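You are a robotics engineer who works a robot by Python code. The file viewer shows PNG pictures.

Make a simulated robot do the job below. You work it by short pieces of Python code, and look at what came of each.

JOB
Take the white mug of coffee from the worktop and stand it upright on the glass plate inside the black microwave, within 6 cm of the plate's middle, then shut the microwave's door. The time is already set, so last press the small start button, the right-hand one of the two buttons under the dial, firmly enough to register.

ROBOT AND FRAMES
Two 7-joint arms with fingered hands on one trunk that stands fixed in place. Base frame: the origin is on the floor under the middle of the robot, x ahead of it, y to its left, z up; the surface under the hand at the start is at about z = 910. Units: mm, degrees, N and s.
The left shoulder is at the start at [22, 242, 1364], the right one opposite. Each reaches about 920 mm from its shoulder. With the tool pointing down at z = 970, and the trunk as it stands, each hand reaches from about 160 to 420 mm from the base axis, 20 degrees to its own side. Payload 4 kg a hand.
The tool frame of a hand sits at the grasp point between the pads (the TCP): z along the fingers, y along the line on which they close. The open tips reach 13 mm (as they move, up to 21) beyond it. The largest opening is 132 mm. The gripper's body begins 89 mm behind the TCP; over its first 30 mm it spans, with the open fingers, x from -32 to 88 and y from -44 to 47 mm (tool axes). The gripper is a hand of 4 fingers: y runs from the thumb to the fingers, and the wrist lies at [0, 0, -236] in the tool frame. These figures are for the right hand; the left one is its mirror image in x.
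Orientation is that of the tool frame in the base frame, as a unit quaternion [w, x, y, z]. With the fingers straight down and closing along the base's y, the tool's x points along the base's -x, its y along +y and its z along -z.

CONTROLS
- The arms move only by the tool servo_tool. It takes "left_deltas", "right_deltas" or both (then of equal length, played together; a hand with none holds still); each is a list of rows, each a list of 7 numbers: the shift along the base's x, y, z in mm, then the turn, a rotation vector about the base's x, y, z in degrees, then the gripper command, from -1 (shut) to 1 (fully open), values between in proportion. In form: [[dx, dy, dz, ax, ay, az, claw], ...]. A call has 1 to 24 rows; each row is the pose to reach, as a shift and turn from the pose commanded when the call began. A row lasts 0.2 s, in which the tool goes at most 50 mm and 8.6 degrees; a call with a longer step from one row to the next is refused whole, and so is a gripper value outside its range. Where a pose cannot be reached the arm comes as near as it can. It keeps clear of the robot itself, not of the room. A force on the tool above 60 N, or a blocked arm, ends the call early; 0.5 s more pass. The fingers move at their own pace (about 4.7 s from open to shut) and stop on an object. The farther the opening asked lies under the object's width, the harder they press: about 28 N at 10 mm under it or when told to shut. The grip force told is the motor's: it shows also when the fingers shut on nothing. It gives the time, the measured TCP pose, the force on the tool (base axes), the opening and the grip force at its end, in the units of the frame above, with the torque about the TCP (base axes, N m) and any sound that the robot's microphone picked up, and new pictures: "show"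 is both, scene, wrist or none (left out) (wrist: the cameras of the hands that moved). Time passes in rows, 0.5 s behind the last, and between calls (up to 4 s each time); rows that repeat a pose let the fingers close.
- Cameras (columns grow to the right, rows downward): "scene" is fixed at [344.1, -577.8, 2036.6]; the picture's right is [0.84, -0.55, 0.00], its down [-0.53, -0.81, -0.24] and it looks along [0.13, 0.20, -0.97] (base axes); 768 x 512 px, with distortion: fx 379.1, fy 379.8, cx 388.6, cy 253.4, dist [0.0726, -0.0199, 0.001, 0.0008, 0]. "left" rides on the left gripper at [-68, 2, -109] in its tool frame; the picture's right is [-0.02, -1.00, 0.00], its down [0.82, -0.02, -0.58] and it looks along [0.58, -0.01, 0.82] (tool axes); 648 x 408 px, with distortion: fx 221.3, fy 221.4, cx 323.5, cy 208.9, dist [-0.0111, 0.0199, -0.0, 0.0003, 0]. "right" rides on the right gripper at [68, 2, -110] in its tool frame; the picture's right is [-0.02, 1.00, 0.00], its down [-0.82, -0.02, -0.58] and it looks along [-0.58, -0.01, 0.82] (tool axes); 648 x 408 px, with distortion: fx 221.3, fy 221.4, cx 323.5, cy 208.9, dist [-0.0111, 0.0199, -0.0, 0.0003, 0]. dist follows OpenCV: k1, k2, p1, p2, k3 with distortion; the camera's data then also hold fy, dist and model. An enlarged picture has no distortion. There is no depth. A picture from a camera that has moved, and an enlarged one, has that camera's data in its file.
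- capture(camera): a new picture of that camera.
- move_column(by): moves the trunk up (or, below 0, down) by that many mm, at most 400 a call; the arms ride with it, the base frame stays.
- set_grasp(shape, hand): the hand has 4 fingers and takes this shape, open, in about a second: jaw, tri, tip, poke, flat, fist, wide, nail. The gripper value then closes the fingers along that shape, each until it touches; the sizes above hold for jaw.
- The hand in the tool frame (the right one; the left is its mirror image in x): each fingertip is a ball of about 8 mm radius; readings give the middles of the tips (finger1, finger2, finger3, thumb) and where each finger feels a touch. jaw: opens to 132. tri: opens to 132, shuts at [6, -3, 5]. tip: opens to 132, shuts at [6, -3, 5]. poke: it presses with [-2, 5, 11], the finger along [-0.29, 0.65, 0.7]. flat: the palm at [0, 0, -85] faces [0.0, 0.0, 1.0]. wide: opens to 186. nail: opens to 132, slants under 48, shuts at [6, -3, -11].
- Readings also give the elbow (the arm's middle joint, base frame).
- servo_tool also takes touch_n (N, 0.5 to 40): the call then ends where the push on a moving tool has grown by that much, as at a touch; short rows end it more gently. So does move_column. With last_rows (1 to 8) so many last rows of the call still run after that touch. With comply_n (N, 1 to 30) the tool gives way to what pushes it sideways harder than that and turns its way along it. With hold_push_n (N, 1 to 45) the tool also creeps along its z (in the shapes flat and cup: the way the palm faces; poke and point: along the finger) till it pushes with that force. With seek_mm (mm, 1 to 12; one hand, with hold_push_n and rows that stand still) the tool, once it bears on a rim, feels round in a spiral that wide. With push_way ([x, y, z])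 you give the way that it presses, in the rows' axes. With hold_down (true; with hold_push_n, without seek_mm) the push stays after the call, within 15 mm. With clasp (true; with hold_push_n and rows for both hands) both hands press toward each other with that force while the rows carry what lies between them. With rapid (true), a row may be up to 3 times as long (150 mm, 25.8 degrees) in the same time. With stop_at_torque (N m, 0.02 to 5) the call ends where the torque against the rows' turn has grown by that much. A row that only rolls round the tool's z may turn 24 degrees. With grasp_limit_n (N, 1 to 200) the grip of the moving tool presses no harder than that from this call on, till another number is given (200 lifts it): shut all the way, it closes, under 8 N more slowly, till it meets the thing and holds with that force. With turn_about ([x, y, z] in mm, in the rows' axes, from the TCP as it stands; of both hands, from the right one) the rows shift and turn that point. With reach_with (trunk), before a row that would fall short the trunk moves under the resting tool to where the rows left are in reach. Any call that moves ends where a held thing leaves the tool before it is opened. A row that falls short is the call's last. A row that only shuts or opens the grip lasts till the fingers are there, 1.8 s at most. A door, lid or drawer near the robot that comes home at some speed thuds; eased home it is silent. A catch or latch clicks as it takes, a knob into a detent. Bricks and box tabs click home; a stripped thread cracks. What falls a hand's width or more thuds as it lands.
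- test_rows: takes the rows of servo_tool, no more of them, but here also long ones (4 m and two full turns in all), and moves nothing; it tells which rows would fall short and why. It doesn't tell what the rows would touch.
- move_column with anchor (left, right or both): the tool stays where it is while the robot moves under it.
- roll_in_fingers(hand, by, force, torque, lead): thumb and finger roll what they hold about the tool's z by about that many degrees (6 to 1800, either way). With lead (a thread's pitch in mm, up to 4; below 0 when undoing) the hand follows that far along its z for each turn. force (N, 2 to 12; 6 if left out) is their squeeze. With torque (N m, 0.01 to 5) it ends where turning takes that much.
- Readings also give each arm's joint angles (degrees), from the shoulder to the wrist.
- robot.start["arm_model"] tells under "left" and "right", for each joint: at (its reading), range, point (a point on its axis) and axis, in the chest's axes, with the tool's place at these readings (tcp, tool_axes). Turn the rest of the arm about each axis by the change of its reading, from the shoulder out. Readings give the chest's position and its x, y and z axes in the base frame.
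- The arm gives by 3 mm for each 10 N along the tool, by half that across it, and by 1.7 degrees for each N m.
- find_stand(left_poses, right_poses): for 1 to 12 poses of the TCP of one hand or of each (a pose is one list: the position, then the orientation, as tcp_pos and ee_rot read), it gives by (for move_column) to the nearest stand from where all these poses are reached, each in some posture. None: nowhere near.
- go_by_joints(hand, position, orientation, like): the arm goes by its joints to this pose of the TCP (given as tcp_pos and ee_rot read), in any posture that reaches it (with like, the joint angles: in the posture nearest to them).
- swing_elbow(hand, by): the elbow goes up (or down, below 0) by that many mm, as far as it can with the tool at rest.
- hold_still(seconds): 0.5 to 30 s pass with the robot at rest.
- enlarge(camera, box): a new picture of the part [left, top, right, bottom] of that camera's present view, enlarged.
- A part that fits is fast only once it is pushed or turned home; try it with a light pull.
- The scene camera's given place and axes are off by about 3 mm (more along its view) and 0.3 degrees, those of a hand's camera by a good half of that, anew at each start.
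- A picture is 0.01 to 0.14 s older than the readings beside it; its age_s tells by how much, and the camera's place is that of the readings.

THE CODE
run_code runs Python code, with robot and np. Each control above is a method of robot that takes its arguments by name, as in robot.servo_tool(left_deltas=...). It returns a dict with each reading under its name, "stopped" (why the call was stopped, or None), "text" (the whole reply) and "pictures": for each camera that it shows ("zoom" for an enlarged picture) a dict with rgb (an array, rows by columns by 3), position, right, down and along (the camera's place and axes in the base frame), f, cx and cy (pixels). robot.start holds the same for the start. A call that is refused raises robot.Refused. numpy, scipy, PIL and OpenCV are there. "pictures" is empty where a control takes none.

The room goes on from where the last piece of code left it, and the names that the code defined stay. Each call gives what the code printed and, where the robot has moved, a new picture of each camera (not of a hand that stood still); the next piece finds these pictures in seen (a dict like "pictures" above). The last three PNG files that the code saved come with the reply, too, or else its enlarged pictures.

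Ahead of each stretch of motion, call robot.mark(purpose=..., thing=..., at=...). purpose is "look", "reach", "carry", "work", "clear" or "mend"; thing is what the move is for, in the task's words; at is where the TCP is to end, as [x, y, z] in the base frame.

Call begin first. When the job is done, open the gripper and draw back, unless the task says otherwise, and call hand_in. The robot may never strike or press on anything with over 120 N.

Request:
begin()

```text
The code runs in /workdir/runs/start0.
time_s: 0.0
left_tcp_pos: [466.2, -77.3, 1234.5]
left_ee_rot: [-0.001, 0.0, 1.0, 0.001]
left_contact_force: [0.2, 0.0, 0.0]
left_moment: [0.02, 0.02, 0.04]
left_gripper_width: 132.0
left_finger_force: 0.0
left_shape: jaw
left_fingertips: [[-17.2, 73.4, 5.4], [17.8, 74.1, 4.7], [17.9, -73.9, 5.1], [-17.8, -74.1, 5.2]]
left_joint angles: [103.5, 4.3, -88.1, 83.6, -77.8, 94.2, -10.1]
left_elbow: [368.8, 239.5, 1444.3]
right_tcp_pos: [417.0, -450.8, 1273.8]
right_ee_rot: [0.0, 0.0, 1.0, 0.0]
right_contact_force: [-0.2, 0.4, -0.2]
right_moment: [-0.01, 0.01, -0.01]
right_gripper_width: 132.0
right_finger_force: 0.0
right_shape: jaw
right_fingertips: [[19.2, 73.6, 5.3], [-17.8, 74.3, 4.5], [-18.3, -74.3, 4.7], [18.0, -74.1, 4.9]]
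right_joint angles: [-10.8, 123.7, 11.5, 105.5, -58.4, 79.6, 109.5]
right_elbow: [92.2, -532.6, 1556.7]
trunk travel left (down, up): [-590.0, 165.0]
chest position: [14.0, 0.1, 1363.9]
chest axes: [[0.9999, -0.0006, -0.0161], [0.0006, 1.0, 0.0004], [0.0161, -0.0004, 0.9999]]
at 0 s; pictures: scene, right, left
```

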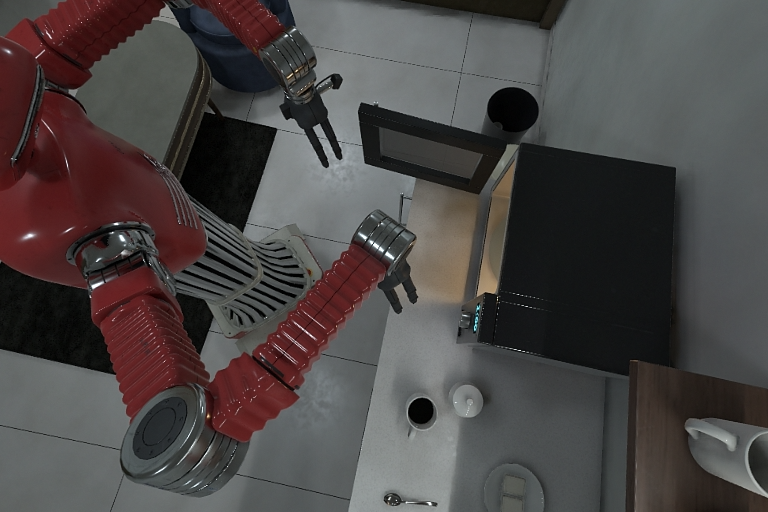

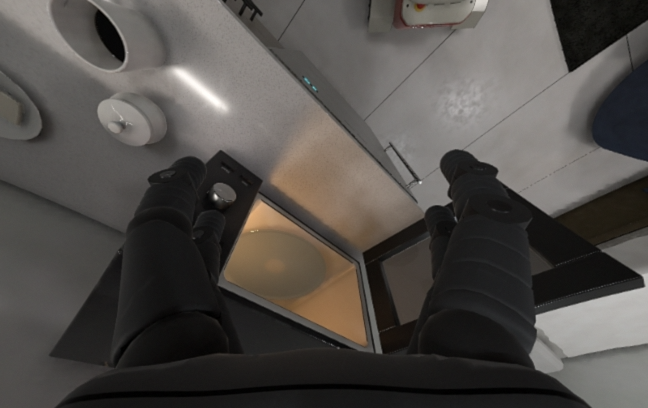

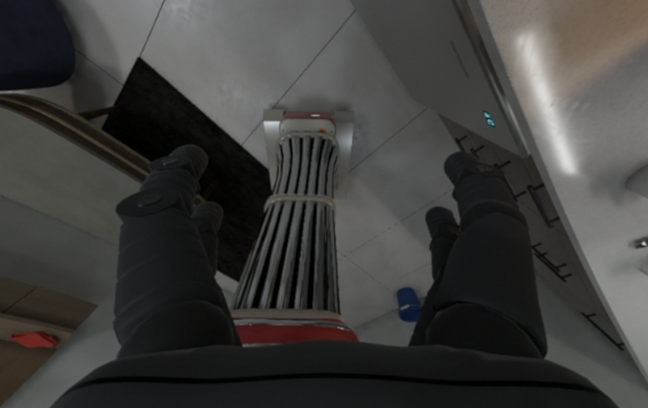

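```python
import json, cv2
from PIL import Image
print(robot.start.keys())
for k,v in robot.start['pictures'].items():
    print(k,{a:(b if a!='rgb' else b.shape) for a,b in v.items()})
print(json.dumps(robot.start['arm_model']))
print(robot.start['text'])
z1=robot.enlarge(camera='scene',box=[380,360,508,460])
z2=robot.enlarge(camera='scene',box=[340,80,560,230])
z3=robot.enlarge(camera='scene',box=[420,260,548,360])
print(z1['text'])
print({a:(b if a!='rgb' else b.shape) for a,b in z1['pictures']['zoom'].items()})
```

```text
dict_keys(['stopped', 'text', 'time_s', 'left_tcp_pos', 'left_ee_rot', 'left_contact_force', 'left_moment', 'left_gripper_width', 'left_finger_force', 'left_shape', 'left_fingertips', 'left_joint angles', 'left_elbow', 'right_tcp_pos', 'right_ee_rot', 'right_contact_force', 'right_moment', 'right_gripper_width', 'right_finger_force', 'right_shape', 'right_fingertips', 'right_joint angles', 'right_elbow', 'trunk travel left (down, up)', 'chest position', 'chest axes', 'pictures', 'arm_model'])
scene {'position': array([ 344.1, -577.8, 2036.6]), 'right': array([ 0.8352, -0.5499,  0.    ]), 'down': array([-0.5344, -0.8117, -0.2357]), 'along': array([ 0.1296,  0.1968, -0.9718]), 'f': 379.1, 'cx': 388.6, 'cy': 253.4, 'fy': 379.8, 'dist': array([ 0.0726, -0.0199,  0.001 ,  0.0008,  0.    ]), 'model': 'radial', 'age_s': 0.117, 'rgb': (512, 768, 3)}
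right {'position': array([ 349.3, -449.7, 1384.3]), 'right': array([0.025 , 0.9997, 0.0012]), 'down': array([ 0.8169, -0.0212,  0.5763]), 'along': array([ 0.5761, -0.0135, -0.8172]), 'f': 221.3, 'cx': 323.5, 'cy': 208.9, 'fy': 221.4, 'dist': array([-0.0111,  0.0199, -0.    ,  0.0003,  0.    ]), 'model': 'radial', 'age_s': 0.125, 'rgb': (408, 648, 3)}
left {'position': array([ 535.8,  -75.5, 1344.3]), 'right': array([ 2.510e-02, -9.997e-01,  7.000e-04]), 'down': array([-0.8158, -0.0201,  0.578 ]), 'along': array([-0.5778, -0.015 , -0.8161]), 'f': 221.3, 'cx': 323.5, 'cy': 208.9, 'fy': 221.4, 'dist': array([-0.0111,  0.0199, -0.    ,  0.0003,  0.    ]), 'model': 'radial', 'age_s': 0.123, 'rgb': (408, 648, 3)}
{"left": {"at": [103.47, 4.32, -88.07, 83.59, -77.79, 94.17, -10.06], "range": [[-66.0, 170.0], [-23.0, 147.0], [-147.0, 147.0], [2.0, 144.0], [-164.0, 164.0], [-115.0, 115.0], [-172.0, 172.0]], "point": [[8.9, 171.0, 1.0], [8.9, 242.9, 1.0], [111.5, 250.9, 26.4], [353.1, 238.9, 87.5], [400.5, 142.0, 102.8], [438.8, -75.9, 120.0], [440.1, -76.0, 65.0]], "axis": [[0.0, -1.0, 0.0004], [-0.2409, 0.0004, 0.9706], [-0.9678, -0.0754, -0.2402], [0.2432, -0.0339, -0.9694], [-0.1725, 0.9819, -0.0777], [0.9844, 0.1747, 0.0227], [-0.0232, 0.001, 0.9997]], "slides": [false, false, false, false, false, false, false], "tcp": [444.3, -76.1, -116.3], "tool_axes": [[-0.9997, 0.0, -0.0232], [0.0, 1.0, -0.001], [0.0232, -0.001, -0.9997]]}, "right": {"at": [-10.76, 123.74, 11.46, 105.52, -58.45, 79.6, 109.46], "range": [[-66.0, 170.0], [-23.0, 147.0], [-147.0, 147.0], [2.0, 144.0], [-164.0, 164.0], [-115.0, 115.0], [-172.0, 172.0]], "point": [[8.9, -169.9, 1.1], [8.9, -241.9, 1.1], [19.4, -330.1, 59.1], [74.6, -532.4, 194.1], [183.0, -521.9, 193.7], [389.6, -448.9, 158.5], [390.9, -448.9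, 103.5]], "axis": [[0.0, -1.0, 0.0004], [-0.9839, 0.0001, 0.1787], [0.0993, -0.8314, 0.5468], [-0.0498, 0.5446, 0.8372], [0.931, 0.3288, -0.1585], [-0.3342, 0.9425, -0.008], [0.0236, -0.0001, -0.9997]], "slides": [false, false, false, false, false, false, false], "tcp": [395.2, -448.9, -77.8], "tool_axes": [[-0.9997, -0.0013, -0.0236], [-0.0013, 1.0, -0.0001], [0.0236, -0.0001, -0.9997]]}}
time_s: 0.0
left_tcp_pos: [466.2, -77.3, 1234.5]
left_ee_rot: [-0.001, 0.0, 1.0, 0.001]
left_contact_force: [0.2, 0.0, 0.0]
left_moment: [0.02, 0.02, 0.04]
left_gripper_width: 132.0
left_finger_force: 0.0
left_shape: jaw
left_fingertips: [[-17.2, 73.4, 5.4], [17.8, 74.1, 4.7], [17.9, -73.9, 5.1], [-17.8, -74.1, 5.2]]
left_joint angles: [103.5, 4.3, -88.1, 83.6, -77.8, 94.2, -10.1]
left_elbow: [368.8, 239.5, 1444.3]
right_tcp_pos: [417.0, -450.8, 1273.8]
right_ee_rot: [0.0, 0.0, 1.0, 0.0]
right_contact_force: [-0.2, 0.4, -0.2]
right_moment: [-0.01, 0.01, -0.01]
right_gripper_width: 132.0
right_finger_force: 0.0
right_shape: jaw
right_fingertips: [[19.2, 73.6, 5.3], [-17.8, 74.3, 4.5], [-18.3, -74.3, 4.7], [18.0, -74.1, 4.9]]
right_joint angles: [-10.8, 123.7, 11.5, 105.5, -58.4, 79.6, 109.5]
right_elbow: [92.2, -532.6, 1556.7]
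trunk travel left (down, up): [-590.0, 165.0]
chest position: [14.0, 0.1, 1363.9]
chest axes: [[0.9999, -0.0006, -0.0161], [0.0006, 1.0, 0.0004], [0.0161, -0.0004, 0.9999]]
5.27 times; it has an f, cx and cy of its own
{'position': array([ 344.1, -577.8, 2036.6]), 'right': array([ 0.8352, -0.5499,  0.    ]), 'down': array([-0.5344, -0.8117, -0.2357]), 'along': array([ 0.1296,  0.1968, -0.9718]), 'f': 1999.6, 'cx': 95.8, 'cy': -553.9, 'age_s': 0.117, 'rgb': (512, 768, 3)}
at 0 s; pictures: 002_zoom.png, 003_zoom.png, 004_zoom.png
```

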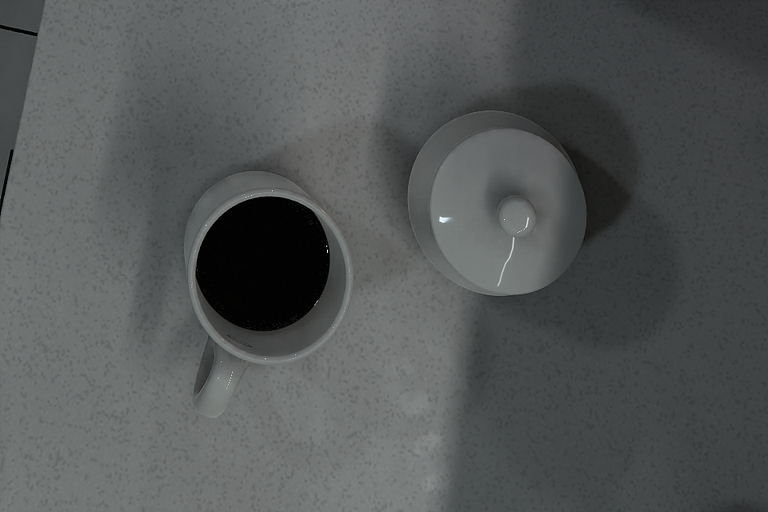

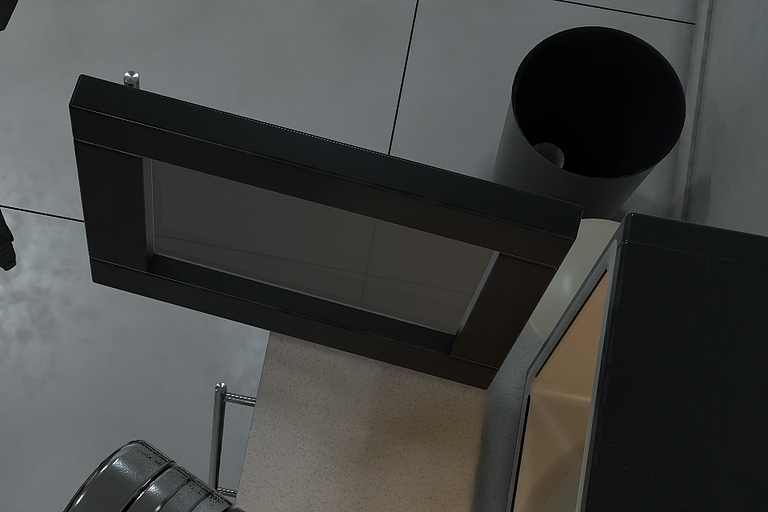

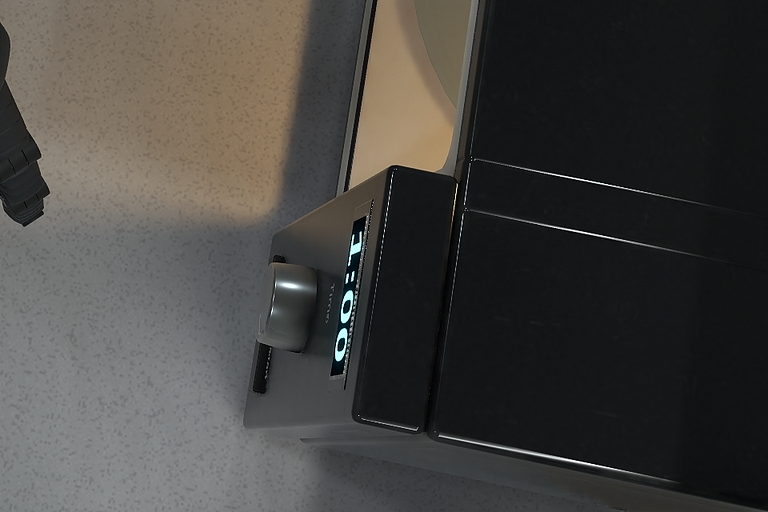

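```python
Z={}
Z['s_mug']=z1['pictures']['zoom'];Z['s_door']=z2['pictures']['zoom'];Z['s_panel']=z3['pictures']['zoom']
def zoom(name,cam,box):
    r=robot.enlarge(camera=cam,box=box); Z[name]=r['pictures']['zoom']; p=Z[name]; print(name,p['rgb'].shape,p['f'],p['cx'],p['cy']); return p
zoom('r_mug','right',[30,0,190,100])
zoom('r_panel','right',[170,140,290,215])
zoom('r_cav','right',[170,180,440,350])
```

```text
r_mug (411, 648, 3) 895.5 1158.1 831.6
r_panel (411, 648, 3) 1192.9 828.5 374.7
r_cav (411, 648, 3) 530.4 368.3 70.6
at 0 s; pictures: 005_zoom.png, 006_zoom.png, 007_zoom.png
```

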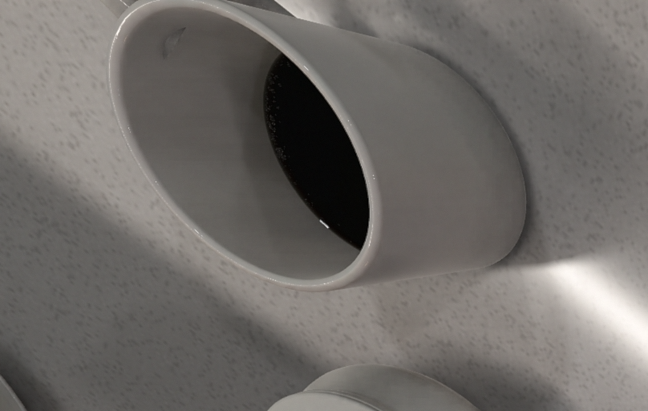

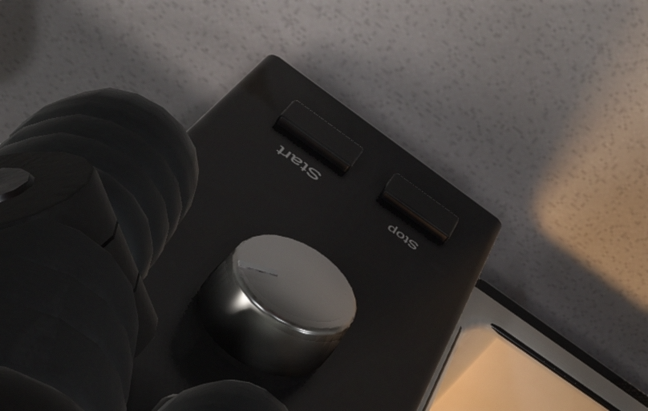

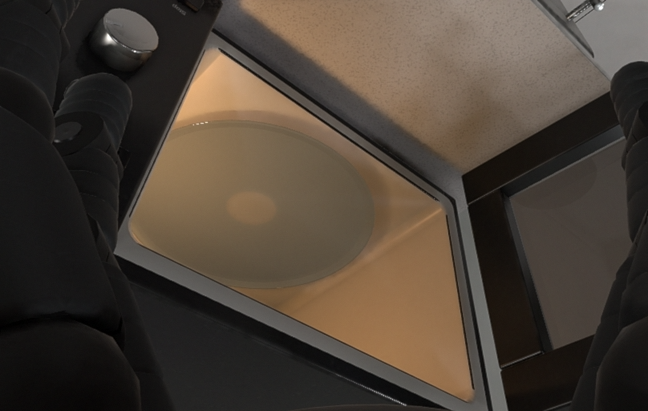

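```python
from scipy.spatial.transform import Rotation as Rot
from scipy.optimize import least_squares
np.set_printoptions(precision=1,suppress=True,linewidth=160)
S0=robot.start['pictures']['scene'];R0=robot.start['pictures']['right'];L0=robot.start['pictures']['left']
def ray(p,u,v):
    if 'dist' in p and p['dist'] is not None:
        K=np.array([[p['f'],0,p['cx']],[0,p.get('fy',p['f']),p['cy']],[0,0,1.]])
        x,y=cv2.undistortPointsIter(np.array([[[u,v]]],float),K,np.array(p['dist'],float),None,None,(cv2.TERM_CRITERIA_COUNT|cv2.TERM_CRITERIA_EPS,100,1e-9))[0,0]
    else:
        x=(u-p['cx'])/p['f'];y=(v-p['cy'])/p['f']
    d=x*np.array(p['right'])+y*np.array(p['down'])+np.array(p['along'])
    return np.array(p['position'],float),d/np.linalg.norm(d)
def proj(p,P):
    P=np.atleast_2d(np.array(P,float))-np.array(p['position'])
    c=np.stack([P@np.array(p['right']),P@np.array(p['down']),P@np.array(p['along'])],1)
    x=c[:,0]/c[:,2];y=c[:,1]/c[:,2]
    if 'dist' in p and p['dist'] is not None:
        k1,k2,p1,p2,k3=p['dist'];r2=x*x+y*y;rad=1+k1*r2+k2*r2**2+k3*r2**3
        x,y=x*rad+2*p1*x*y+p2*(r2+2*x*x),y*rad+p1*(r2+2*y*y)+2*p2*x*y
    return np.stack([p['f']*x+p['cx'],p.get('fy',p['f'])*y+p['cy']],1)
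def onz(p,u,v,z):
    o,d=ray(p,u,v);return o+d*(z-o[2])/d[2]
def onplane(p,u,v,P0,n):
    o,d=ray(p,u,v);return o+d*((P0-o)@n)/(d@n)
def tri(*obs):
    A=np.zeros((3,3));b=np.zeros(3);rs=[]
    for p,u,v in obs:
        o,d=ray(p,u,v);M=np.eye(3)-np.outer(d,d);A+=M;b+=M@o;rs.append((o,M))
    X=np.linalg.solve(A,b);return X,[round(float(np.linalg.norm(M@(X-o))),1) for o,M in rs]
print('panel bottom right',tri((Z['s_panel'],244,427),(Z['r_panel'],272,54)))
print('panel bottom left',tri((Z['s_panel'],273,236),(Z['r_panel'],501,221)))
print('sugar knob',tri((Z['s_mug'],517,216),(R0,115,127)))
def bright(p,name,g=0.55,scale=1):
    im=p['rgb'].astype(float)/255
    im=(im/np.percentile(im,99.5)).clip(0,1)**g
    I=Image.fromarray((im*255).astype(np.uint8))
    if scale!=1:I=I.resize((int(I.width*scale),int(I.height*scale)),Image.LANCZOS)
    I.save(name)
zoom('s_mw','scene',[400,120,760,390]);bright(Z['s_mw'],'a.png')
zoom('r_door','right',[340,160,648,360]);bright(Z['r_door'],'b.png')
bright(S0,'c.png',0.6,2)
```

```text
panel bottom right (array([ 511. , -676.1,  921.9]), [2.4, 2.4])
panel bottom left (array([ 585.6, -598.4,  925.6]), [3.0, 3.0])
sugar knob (array([ 443.2, -804.2,  996.2]), [1.5, 1.5])
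s_mw (512, 768, 3) 726.5 45.5 253.2
r_door (411, 648, 3) 454.2 -8.2 100.3
at 0 s; pictures: a.png, b.png, c.png
```

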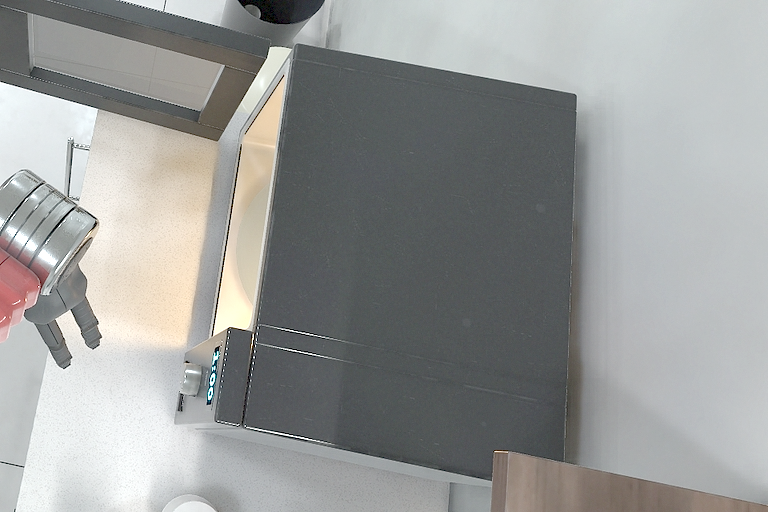

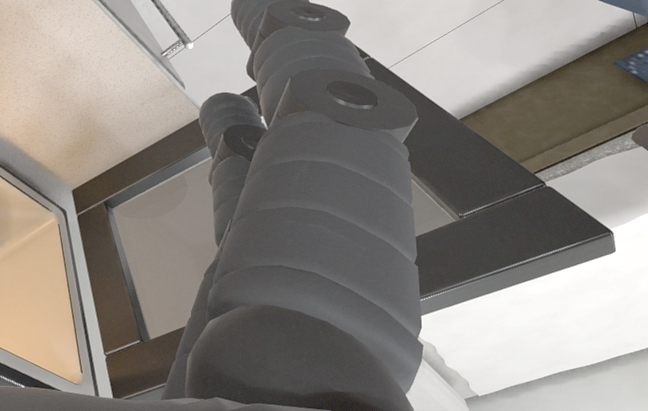

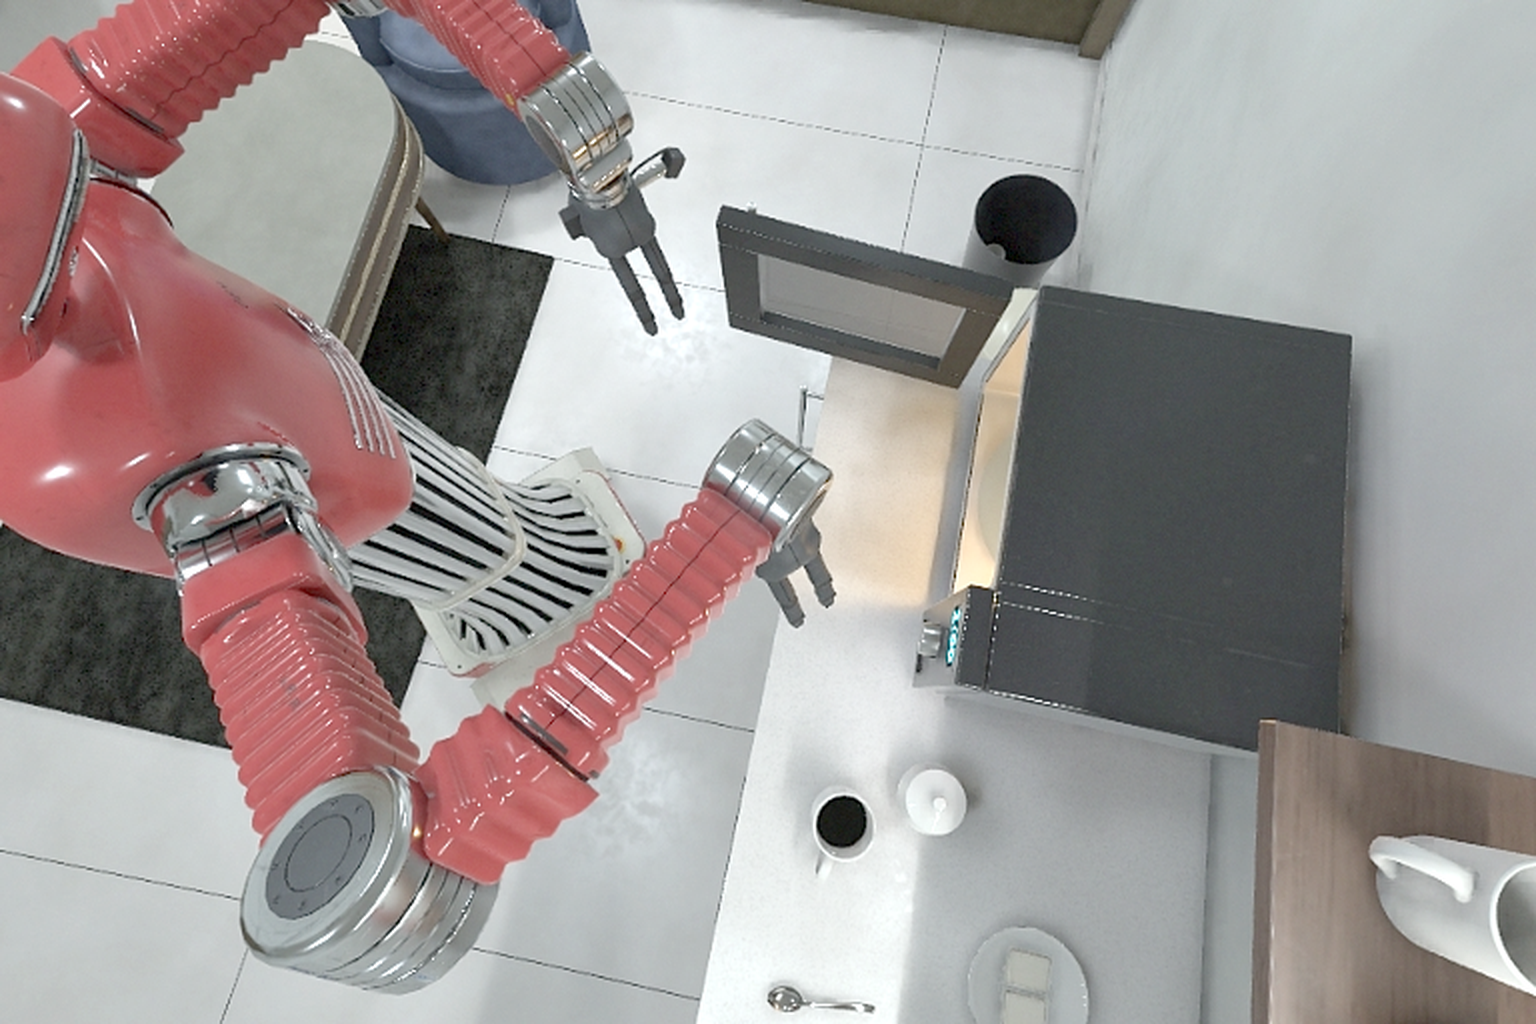

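```python
print('counter edge',onz(S0,415,178,910),onz(S0,349,510,910))
print('door tip top',tri((Z['s_door'],69,107),(Z['r_door'],612,233)), tri((Z['s_door'],79,75),(Z['r_door'],615,251)))
zoom('r_c1','right',[210,170,330,250]);bright(Z['r_c1'],'a.png',0.7,1.5)
zoom('r_c2','right',[290,235,410,360]);bright(Z['r_c2'],'b.png',0.7,1.5)
zoom('r_c3','right',[200,220,340,320]);bright(Z['r_c3'],'c.png',0.7,1.5)
```

```text
counter edge [ 701.4 -188.9  910. ] [  38.  -857.5  910. ]
door tip top (array([ 589.7,  -67.3, 1200.7]), [0.8, 0.8]) (array([ 610.2,  -48.2, 1199.1]), [0.8, 0.8])
r_c1 (411, 648, 3) 1135.0 598.9 199.6
r_c2 (411, 648, 3) 726.9 236.9 -85.9
r_c3 (411, 648, 3) 907.8 543.9 -45.7
at 0 s; pictures: a.png, b.png, c.png
```

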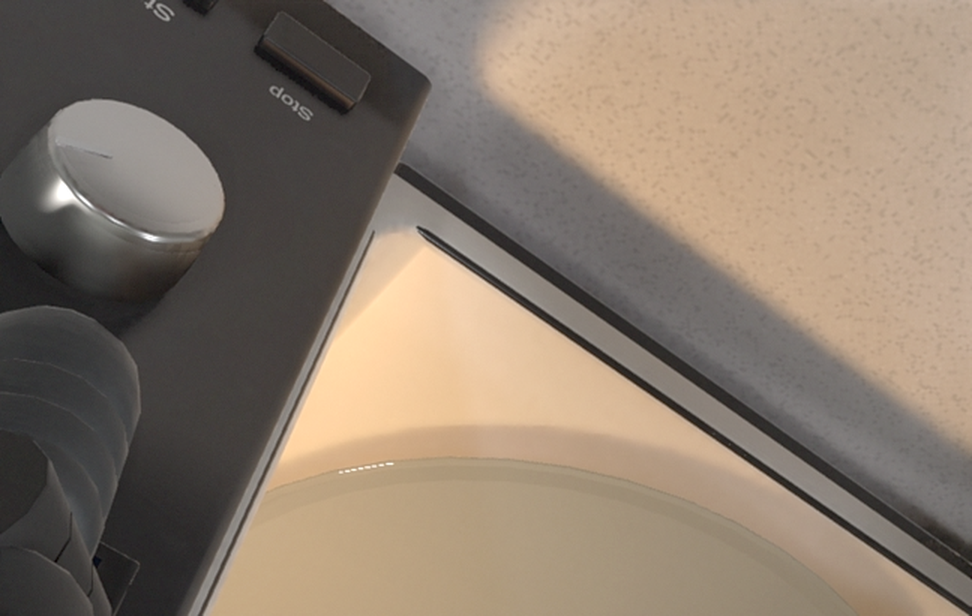

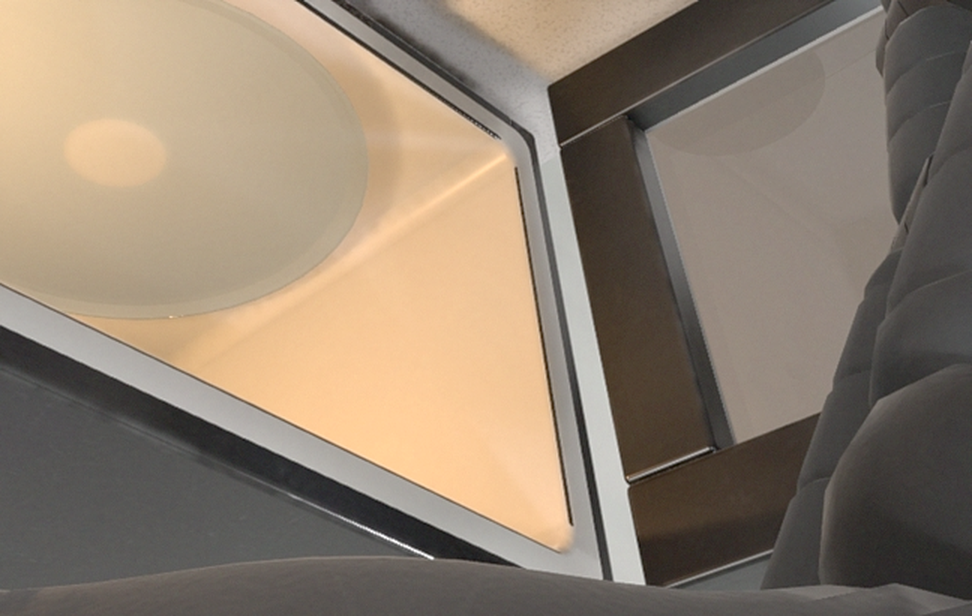

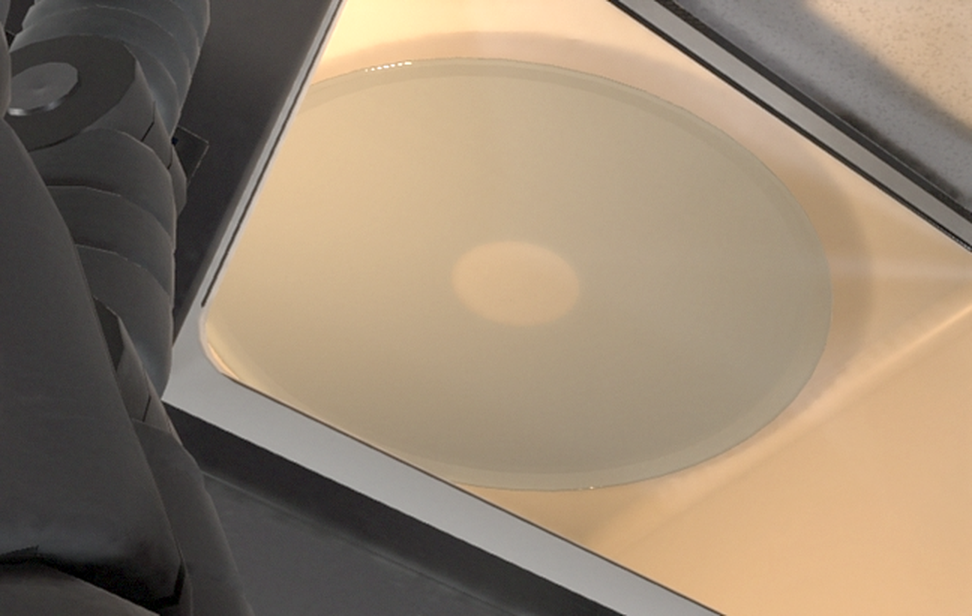

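```python
for z in (1195,1200):
    c=[onz(Z['s_mw'],*uv,z) for uv in [(295,44),(577,94),(243,427),(565,462)]]
    print(z,c); d=c[0]-c[2]; print('front dir',np.degrees(np.arctan2(d[1],d[0])),np.linalg.norm(d)); d=c[1]-c[0]; print('side dir',np.degrees(np.arctan2(d[1],d[0])),np.linalg.norm(d))
zoom('s_c1','scene',[450,130,570,215]);bright(Z['s_c1'],'a.png',0.7,1.5)
zoom('s_c2','scene',[440,200,580,305]);bright(Z['s_c2'],'b.png',0.7,1.5)
zoom('s_c3','scene',[440,290,520,350]);bright(Z['s_c3'],'c.png',0.55,1.5)
```

```text
1195 [array([ 875.1, -352.8, 1195. ]), array([1128.6, -603.1, 1195. ]), array([ 531.4, -698. , 1195. ]), array([ 808.2, -925.7, 1195. ])]
front dir 45.1275377108667 487.1576093465202
side dir -44.633023445981244 356.2534923722271
1200 [array([ 871.9, -354.1, 1200. ]), array([1123.9, -602.9, 1200. ]), array([ 530.3, -697.3, 1200. ]), array([ 805.4, -923.6, 1200. ])]
front dir 45.127537710866704 484.26337450011727
side dir -44.63302344598124 354.1369673462515
s_c1 (512, 768, 3) 2301.3 -342.4 741.2
s_c2 (512, 768, 3) 1856.9 -201.9 260.3
s_c3 (512, 768, 3) 3256.3 -394.2 -310.4
at 0 s; pictures: a.png, b.png, c.png
```

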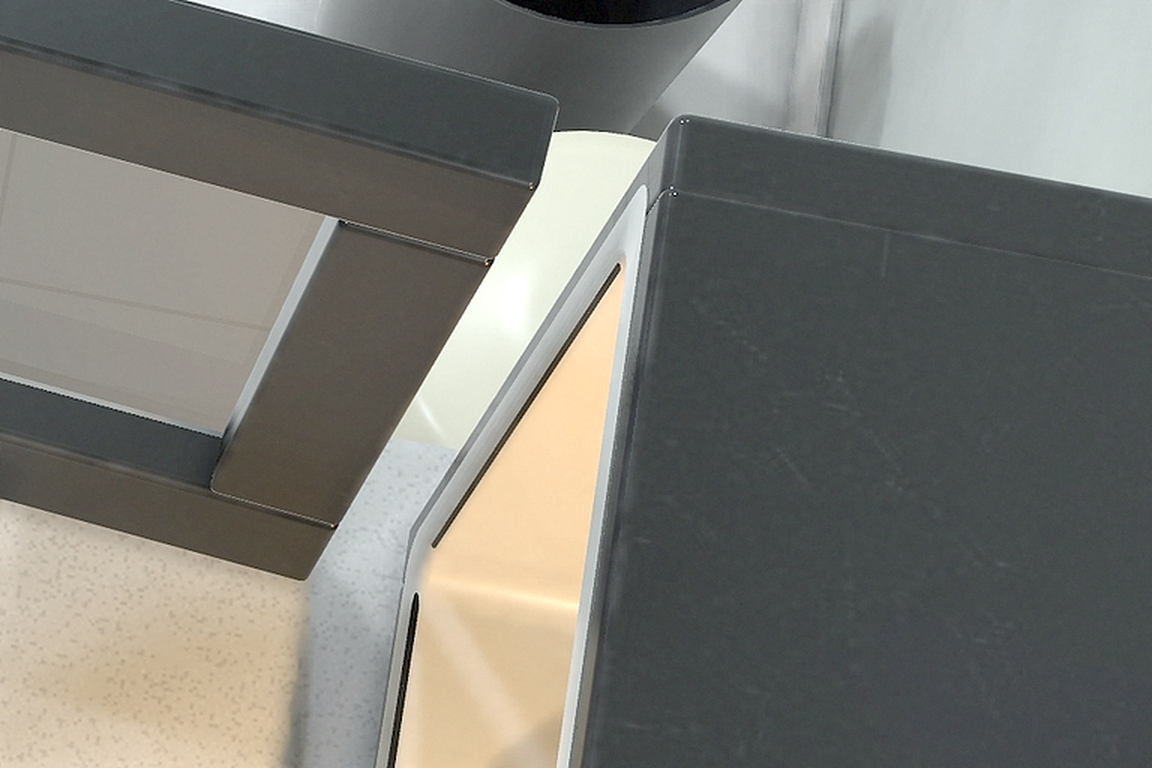

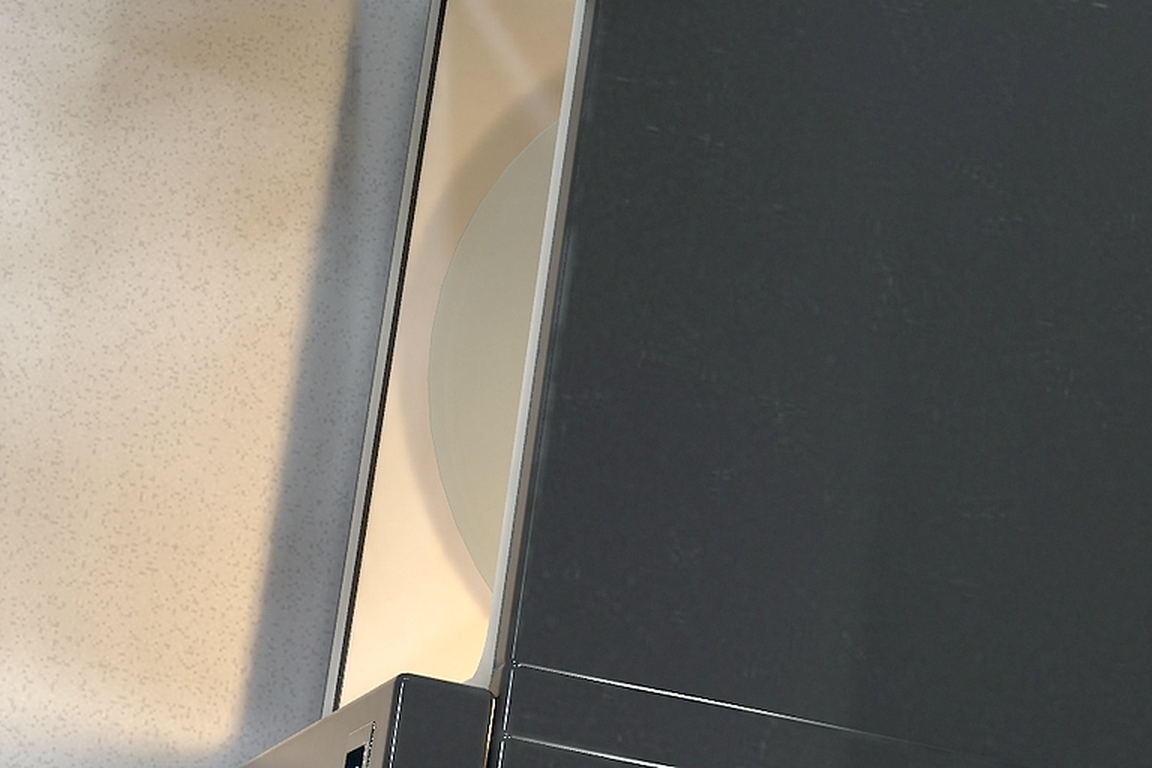

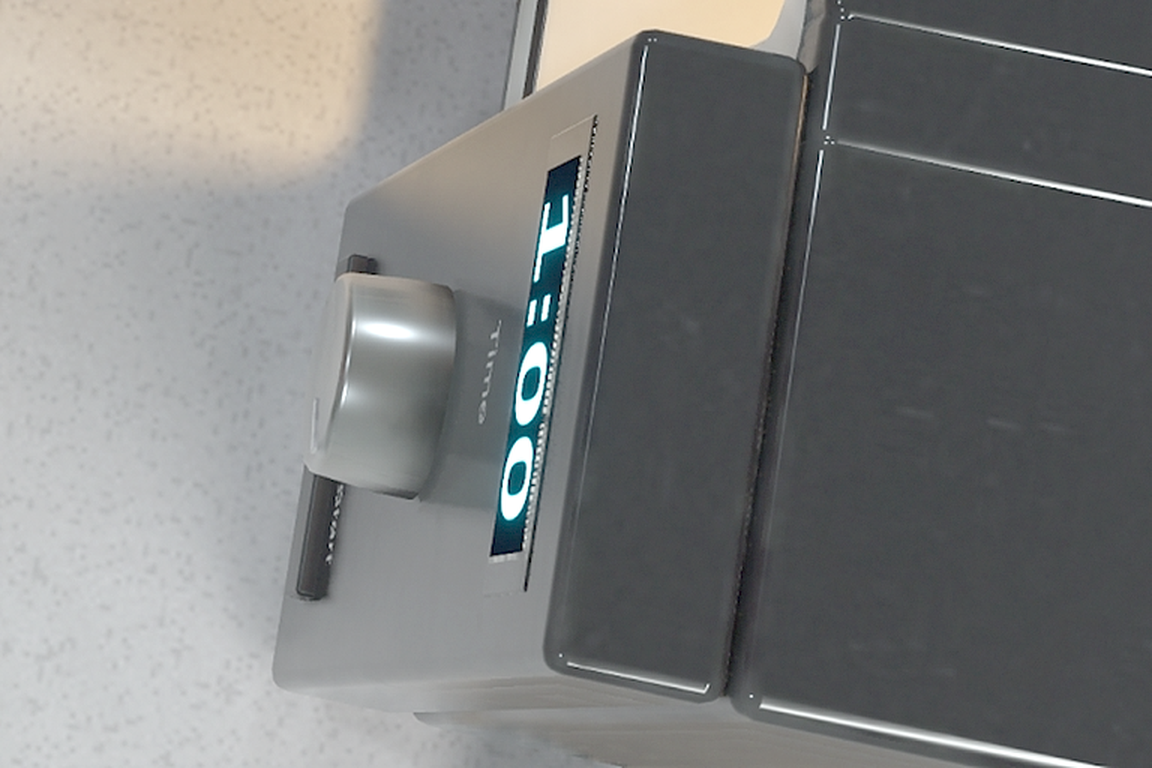

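```python
th=np.radians(-44.8)
A=np.array([np.cos(th),np.sin(th),0]);B=np.array([-np.sin(th),np.cos(th),0]);U=np.array([0,0,1.])
MK=np.stack([A,B,U],1)
def toK(P):return np.array(P,float)@MK
def frK(P):return np.array(P,float)@MK.T
def T(n,*obs):
    X,e=tri(*obs);print(n,toK(X),e);return toK(X)
def s(name,u,v,k=1.5):return (Z[name],(u+.5)/k-.5,(v+.5)/k-.5)
T('panel BR',s('s_c3',274,686),s('r_panel',272,54,1))
T('panel BL',s('s_c3',346,205),s('r_panel',501,221,1))
T('gasket left top',s('s_c1',619,264),s('r_c2',571,525))
T('gasket left bottom',s('s_c1',433,547),s('r_c2',517,168))
T('gasket bottom left',s('s_c1',416,594),s('r_c2',499,138))
T('door hinge bottom inner',s('s_c1',304,580),s('r_c2',548,87))
T('door seam low',s('s_c1',336,527),s('r_c2',560,146))
T('door seam high',s('s_c1',491,263),s('r_c2',627,482))
T('door tip top in',(Z['s_door'],69,107),(Z['r_door'],612,233))
T('door tip top out',(Z['s_door'],79,75),(Z['r_door'],615,251))
T('door tip seam',(Z['s_door'],74,139),(Z['r_door'],545,184))
T('start top right front',s('s_c3',299,596),s('r_panel',280,116,1))
T('stop top left front',s('s_c3',352,256),s('r_panel',448,235,1))
T('sugar knob',(Z['s_mug'],517,216),(R0,115,127))
for uv in [(295,44),(577,94),(243,427)]:print('top',toK(onz(Z['s_mw'],*uv,1199)))
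for uv in [(645,30),(545,665),(805,62),(722,700)]:print('paneltop',toK(onz(*s('s_c3',*uv),1199)))
for uv in [(558,97),(536,190)]:print('door hinge top',toK(onz(*s('s_c1',*uv),1199)))
print('handle top',[toK(onz(Z['s_door'],131,78,z)) for z in (1140,1160,1180)])
print('counter edge',toK(onz(S0,415,178,910)),toK(onz(S0,349,510,910)))
print('shoulders',toK([22,242,1364]),toK([22,-242,1364]))
print('tcp',toK(robot.start['left_tcp_pos']),toK(robot.start['right_tcp_pos']))
zoom('s_mug2','scene',[392,385,452,445]);bright(Z['s_mug2'],'a.png',0.8,1.5)
zoom('r_mug2','right',[40,0,170,80]);bright(Z['r_mug2'],'b.png',0.8,1.5)
```

```text
panel BR [ 839.2 -119.9  921.5] [2.6, 2.6]
panel BL [836.9 -11.8 926.2] [2.8, 2.8]
gasket left top [ 868.5  341.4 1160.6] [1.2, 1.2]
gasket left bottom [868.1 339.8 967.3] [2.2, 2.2]
gasket bottom left [868.6 328.8 951.2] [1.3, 1.3]
door hinge bottom inner [834.2 336.6 929.4] [1.9, 1.9]
door seam low [834.5 337.2 973.6] [2.0, 2.0]
door seam high [ 834.2  337.8 1155.6] [1.7, 1.7]
door tip top in [ 465.8  367.7 1200.7] [0.8, 0.8]
door tip top out [ 467.   395.7 1199.1] [0.8, 0.8]
door tip seam [ 465.6  369.4 1157.7] [0.6, 0.6]
start top right front [ 834.3 -102.   963. ] [2.5, 2.5]
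stop top left front [833.5 -28.4 964.9] [2.2, 2.2]
sugar knob [ 881.2 -258.3  996.2] [1.5, 1.5]
top [ 868.5  363.8 1199. ]
top [1223.   364.8 1199. ]
top [ 867.9 -121.1 1199. ]
paneltop [ 837.1  -12.3 1199. ]
paneltop [ 835.6 -121.3 1199. ]
paneltop [ 864.8  -12.3 1199. ]
paneltop [ 865.4 -121.1 1199. ]
door hinge top [ 837.7  363.9 1199. ]
door hinge top [ 835.4  335.4 1199. ]
handle top [array([ 493.2,  440.8, 1140. ]), array([ 496.7,  427.3, 1160. ]), array([ 500.2,  413.7, 1180. ])]
counter edge [630.8 360.2 910. ] [ 631.2 -581.6  910. ]
shoulders [-154.9  187.2 1364. ] [ 186.1 -156.2 1364. ]
tcp [ 385.3  273.7 1234.5] [ 613.5  -26.  1273.8]
s_mug2 (512, 768, 3) 3349.0 92.5 -1147.6
r_mug2 (411, 648, 3) 1115.7 1388.0 1032.1
at 0 s; pictures: a.png, b.png
```

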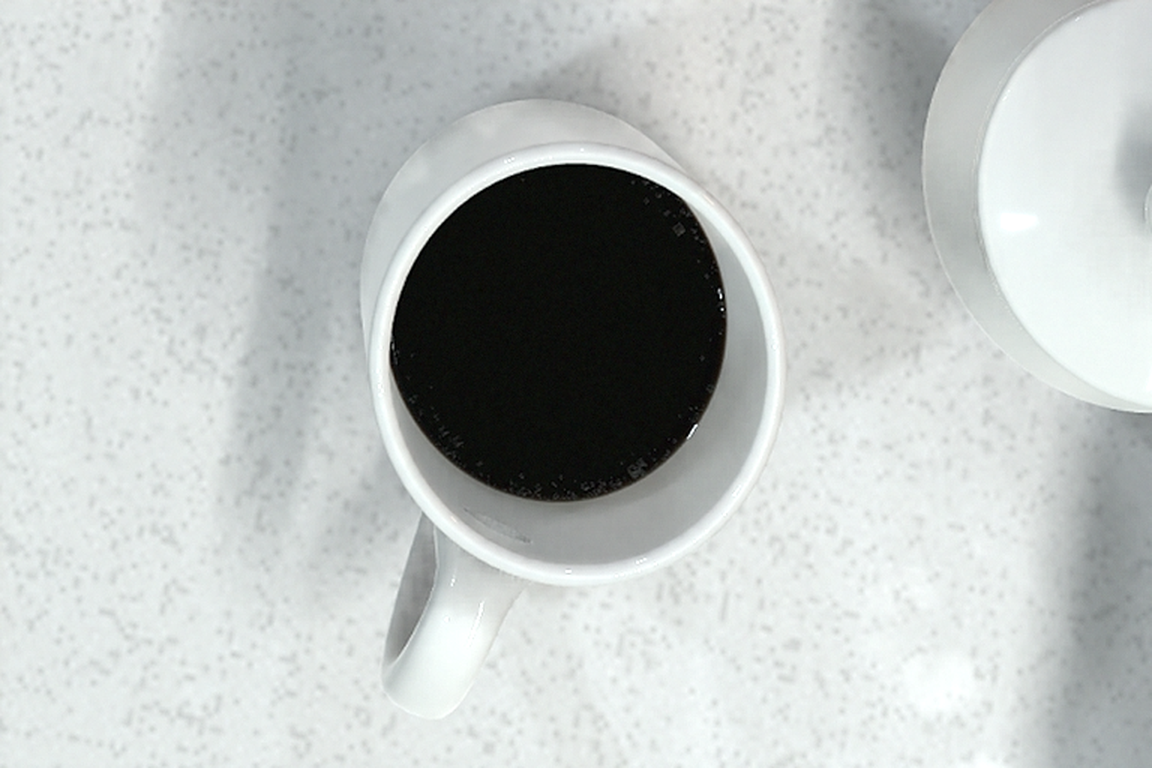

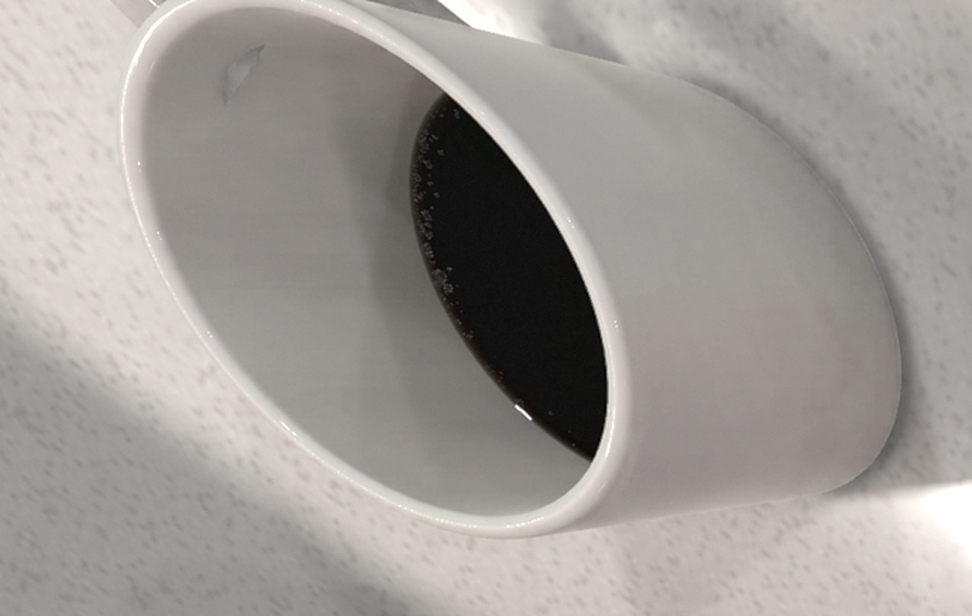

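```python
def fitcirc(obs,x0,zfix=None):
    def res(x):
        z=x[3] if zfix is None else zfix
        return [np.linalg.norm(toK(onz(*o,z))[:2]-x[:2])-x[2] for o in obs]
    r=least_squares(res,x0);return r.x,np.abs(r.fun).max()
rim_s=[s('s_mug2',*uv) for uv in [(580,142),(785,365),(575,587),(369,365),(430,208),(730,212),(725,518),(428,520)]]
rim_r=[s('r_mug2',*uv) for uv in [(120,130),(510,538),(624,375),(200,340),(290,440),(400,510),(500,110),(580,222),(600,495),(140,35)]]
print('rim both',fitcirc(rim_s+rim_r,[750,-300,40,1010]))
for z in (1000,1010,1020):print(z,fitcirc(rim_s,[750,-300,40,1010],z),fitcirc(rim_r,[750,-300,40,1010],z))
bot_s=[s('s_mug2',*uv) for uv in [(540,98),(360,290),(400,170),(470,114),(620,119),(375,215)]]
bot_r=[s('r_mug2',*uv) for uv in [(901,360),(880,270),(820,178),(740,108),(880,450),(850,480)]]
print('bot',fitcirc(bot_s+bot_r,[750,-300,40,910]))
for z in (910,920):print(z,fitcirc(bot_s,[750,-300,40,1010],z),fitcirc(bot_r,[750,-300,40,1010],z))
T('coffee bubble',s('s_mug2',637,469),s('r_mug2',443,282))
T('handle root',s('s_mug2',497,527),s('r_mug2',240,72))
print('handle tip',toK(onz(*s('s_mug2',420,717),985)),toK(onz(*s('s_mug2',485,585),1000)))
pl_r=[s('r_c3',*uv) for uv in [(470,58),(831,295),(545,490),(310,86),(650,93),(770,170),(780,412),(680,470),(460,484)]]
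pl_s=[s('s_c2',*uv) for uv in [(555,124),(500,175),(455,255),(428,380),(445,490),(490,590)]]
print('plate',fitcirc(pl_r+pl_s,[1030,170,140,960]))
for z in (955,960,965,970):print(z,fitcirc(pl_r,[1030,170,140,960],z),fitcirc(pl_s,[1030,170,140,960],z),toK(onz(*s('r_c3',516,284),z)))
Pf=frK([868,0,0])
for nm,uv in [('r_c3',(205,345)),('r_c3',(230,377)),('r_c3',(720,612)),('r_c3',(205,305)),('r_c1',(373,232)),('r_c1',(418,230)),('r_c2',(560,551)),('r_c2',(200,380)),('r_c1',(700,425))]:
    print(nm,uv,toK(onplane(*s(nm,*uv),Pf,A)))
sug=[(Z['s_mug'],*uv) for uv in [(408,195),(490,110),(430,138),(420,245),(550,132)]]
print('sugar',fitcirc(sug,[880,-258,45,930],930))
```

```text
rim both (array([ 767.3, -308.9,   40.5,  999.3]), np.float64(1.612136932620679))
1000 (array([ 766.3, -309.7,   40.1, 1010. ]), np.float64(0.6822857731040415)) (array([ 767.8, -307.6,   40.4, 1010. ]), np.float64(1.1105665629901296))
1010 (array([ 765.2, -308.4,   39.7, 1010. ]), np.float64(0.6756854264760221)) (array([ 762.6, -301.5,   39.4, 1010. ]), np.float64(1.0816700942177917))
1020 (array([ 764.1, -307. ,   39.3, 1010. ]), np.float64(0.6691171684285422)) (array([ 757.3, -295.4,   38.3, 1010. ]), np.float64(1.0527761989356037))
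bot (array([ 768.5, -310. ,   38.9,  904.7]), np.float64(1.2498225186634855))
910 (array([ 766.9, -310. ,   38.5, 1010. ]), np.float64(0.17738182649676304)) (array([ 766.5, -305.9,   37.7, 1010. ]), np.float64(0.3029781853144655))
920 (array([ 765.9, -308.7,   38.1, 1010. ]), np.float64(0.17580728144795899)) (array([ 762.2, -301. ,   36.9, 1010. ]), np.float64(0.29657852323795453))
coffee bubble [ 789.2 -334.2  943. ] [1.4, 1.4]
handle root [ 758.9 -343.5  985.7] [1.2, 1.2]
handle tip [ 749.7 -380.8  985. ] [ 756.2 -352.4 1000. ]
plate (array([1031.2,  170.1,  149.9,  966.3]), np.float64(2.5904582816081927))
955 (array([1042.8,  178. ,  153.7,  960. ]), np.float64(0.9076816905905787)) (array([1034.2,  170.7,  150.3,  960. ]), np.float64(0.5423461483931362)) [1029.4  171.9  955. ]
960 (array([1037.2,  175.1,  151.9,  960. ]), np.float64(0.8970922327429207)) (array([1032.4,  169.2,  149.6,  960. ]), np.float64(0.5398389368210417)) [1024.  169.  960.]
965 (array([1031.7,  172.2,  150.1,  960. ]), np.float64(0.8865303426664468)) (array([1030.7,  167.6,  148.9,  960. ]), np.float64(0.5373317997201923)) [1018.6  166.2  965. ]
970 (array([1026.1,  169.3,  148.4,  960. ]), np.float64(0.8759474378902041)) (array([1028.9,  166.1,  148.3,  960. ]), np.float64(0.5348247133573807)) [1013.2  163.3  970. ]
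r_c3 (205, 345) [ 868.     7.4 1169.3]
r_c3 (230, 377) [ 868.    16.1 1174.2]
r_c3 (720, 612) [ 868.   175.2 1174.1]
r_c3 (205, 305) [ 868.     3.3 1159.4]
r_c1 (373, 232) [868.    1.8 964.1]
r_c1 (418, 230) [868.   13.8 950.3]
r_c2 (560, 551) [ 868.   332.2 1174. ]
r_c2 (200, 380) [ 868.   138.8 1174.7]
r_c1 (700, 425) [868.  124.4 950.8]
sugar (array([ 883.1, -260.7,   45.7,  930. ]), np.float64(0.1458624487062039))
at 0 s; pictures: none, as the robot has not moved
```

```python
def Rtool(yaw,pitch,roll=0,hand='right'):
    y_,p_=np.radians(yaw),np.radians(pitch)
    z=np.array([np.cos(y_)*np.cos(p_),np.sin(y_)*np.cos(p_),-np.sin(p_)])
    x=np.array([np.cos(y_)*np.sin(p_),np.sin(y_)*np.sin(p_),np.cos(p_)])
    if hand=='left':x=-x
    R=MK@np.stack([x,np.cross(z,x),z],1)
    return Rot.from_matrix(R)*Rot.from_rotvec([0,0,np.radians(roll)])
def q(R):
    x,y,z,w=R.as_quat();return [float(w),float(x),float(y),float(z)]
def fromq(qq):return Rot.from_quat([qq[1],qq[2],qq[3],qq[0]])
def pose(Pk,R):return [float(v) for v in frK(Pk)]+q(R)
def fs(**k):
    try:
        r=robot.find_stand(**k);return r['text']
    except robot.Refused as e:return 'REF '+str(e)
g=pose([767,-309,958],Rtool(-68,15))
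print('grasp',fs(right_poses=[g]))
for d in (0,15,30,45):
    p=pose([1031-d*.93,170-d*.36,1016],Rtool(18,15))
    print(d,fs(right_poses=[p]),'|',fs(right_poses=[g,p]))
for z in (1000,1100,1170):
  for b in (80,180):
    print('left close',z,b,fs(left_poses=[pose([825,b,z],Rtool(-5,5,0,'left'))]))
for z in (1300,1100,900,700):
    for x in (900,940,980,1020,1060,1100):
        print(z,x,fs(right_poses=[[x,-242,z]+q(Rtool(44.8,0))]))
```

```text
grasp by: -100.0
0 by: -400.0 | by: -400.0
15 by: -400.0 | by: -400.0
30 by: -400.0 | by: -400.0
45 by: -400.0 | by: -400.0
left close 1000 80 by: None
left close 1000 180 by: None
left close 1100 80 by: None
left close 1100 180 by: None
left close 1170 80 by: None
left close 1170 180 by: None
1300 900 by: -100.0
1300 940 by: None
1300 980 by: None
1300 1020 by: None
1300 1060 by: None
1300 1100 by: None
1100 900 by: -400.0
1100 940 by: -400.0
1100 980 by: None
1100 1020 by: None
1100 1060 by: None
1100 1100 by: None
900 900 by: -500.0
900 940 by: -500.0
900 980 by: -500.0
900 1020 by: None
900 1060 by: None
900 1100 by: None
700 900 by: -500.0
700 940 by: -500.0
700 980 by: -500.0
700 1020 by: None
700 1060 by: None
700 1100 by: None
at 0 s; pictures: scene
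```

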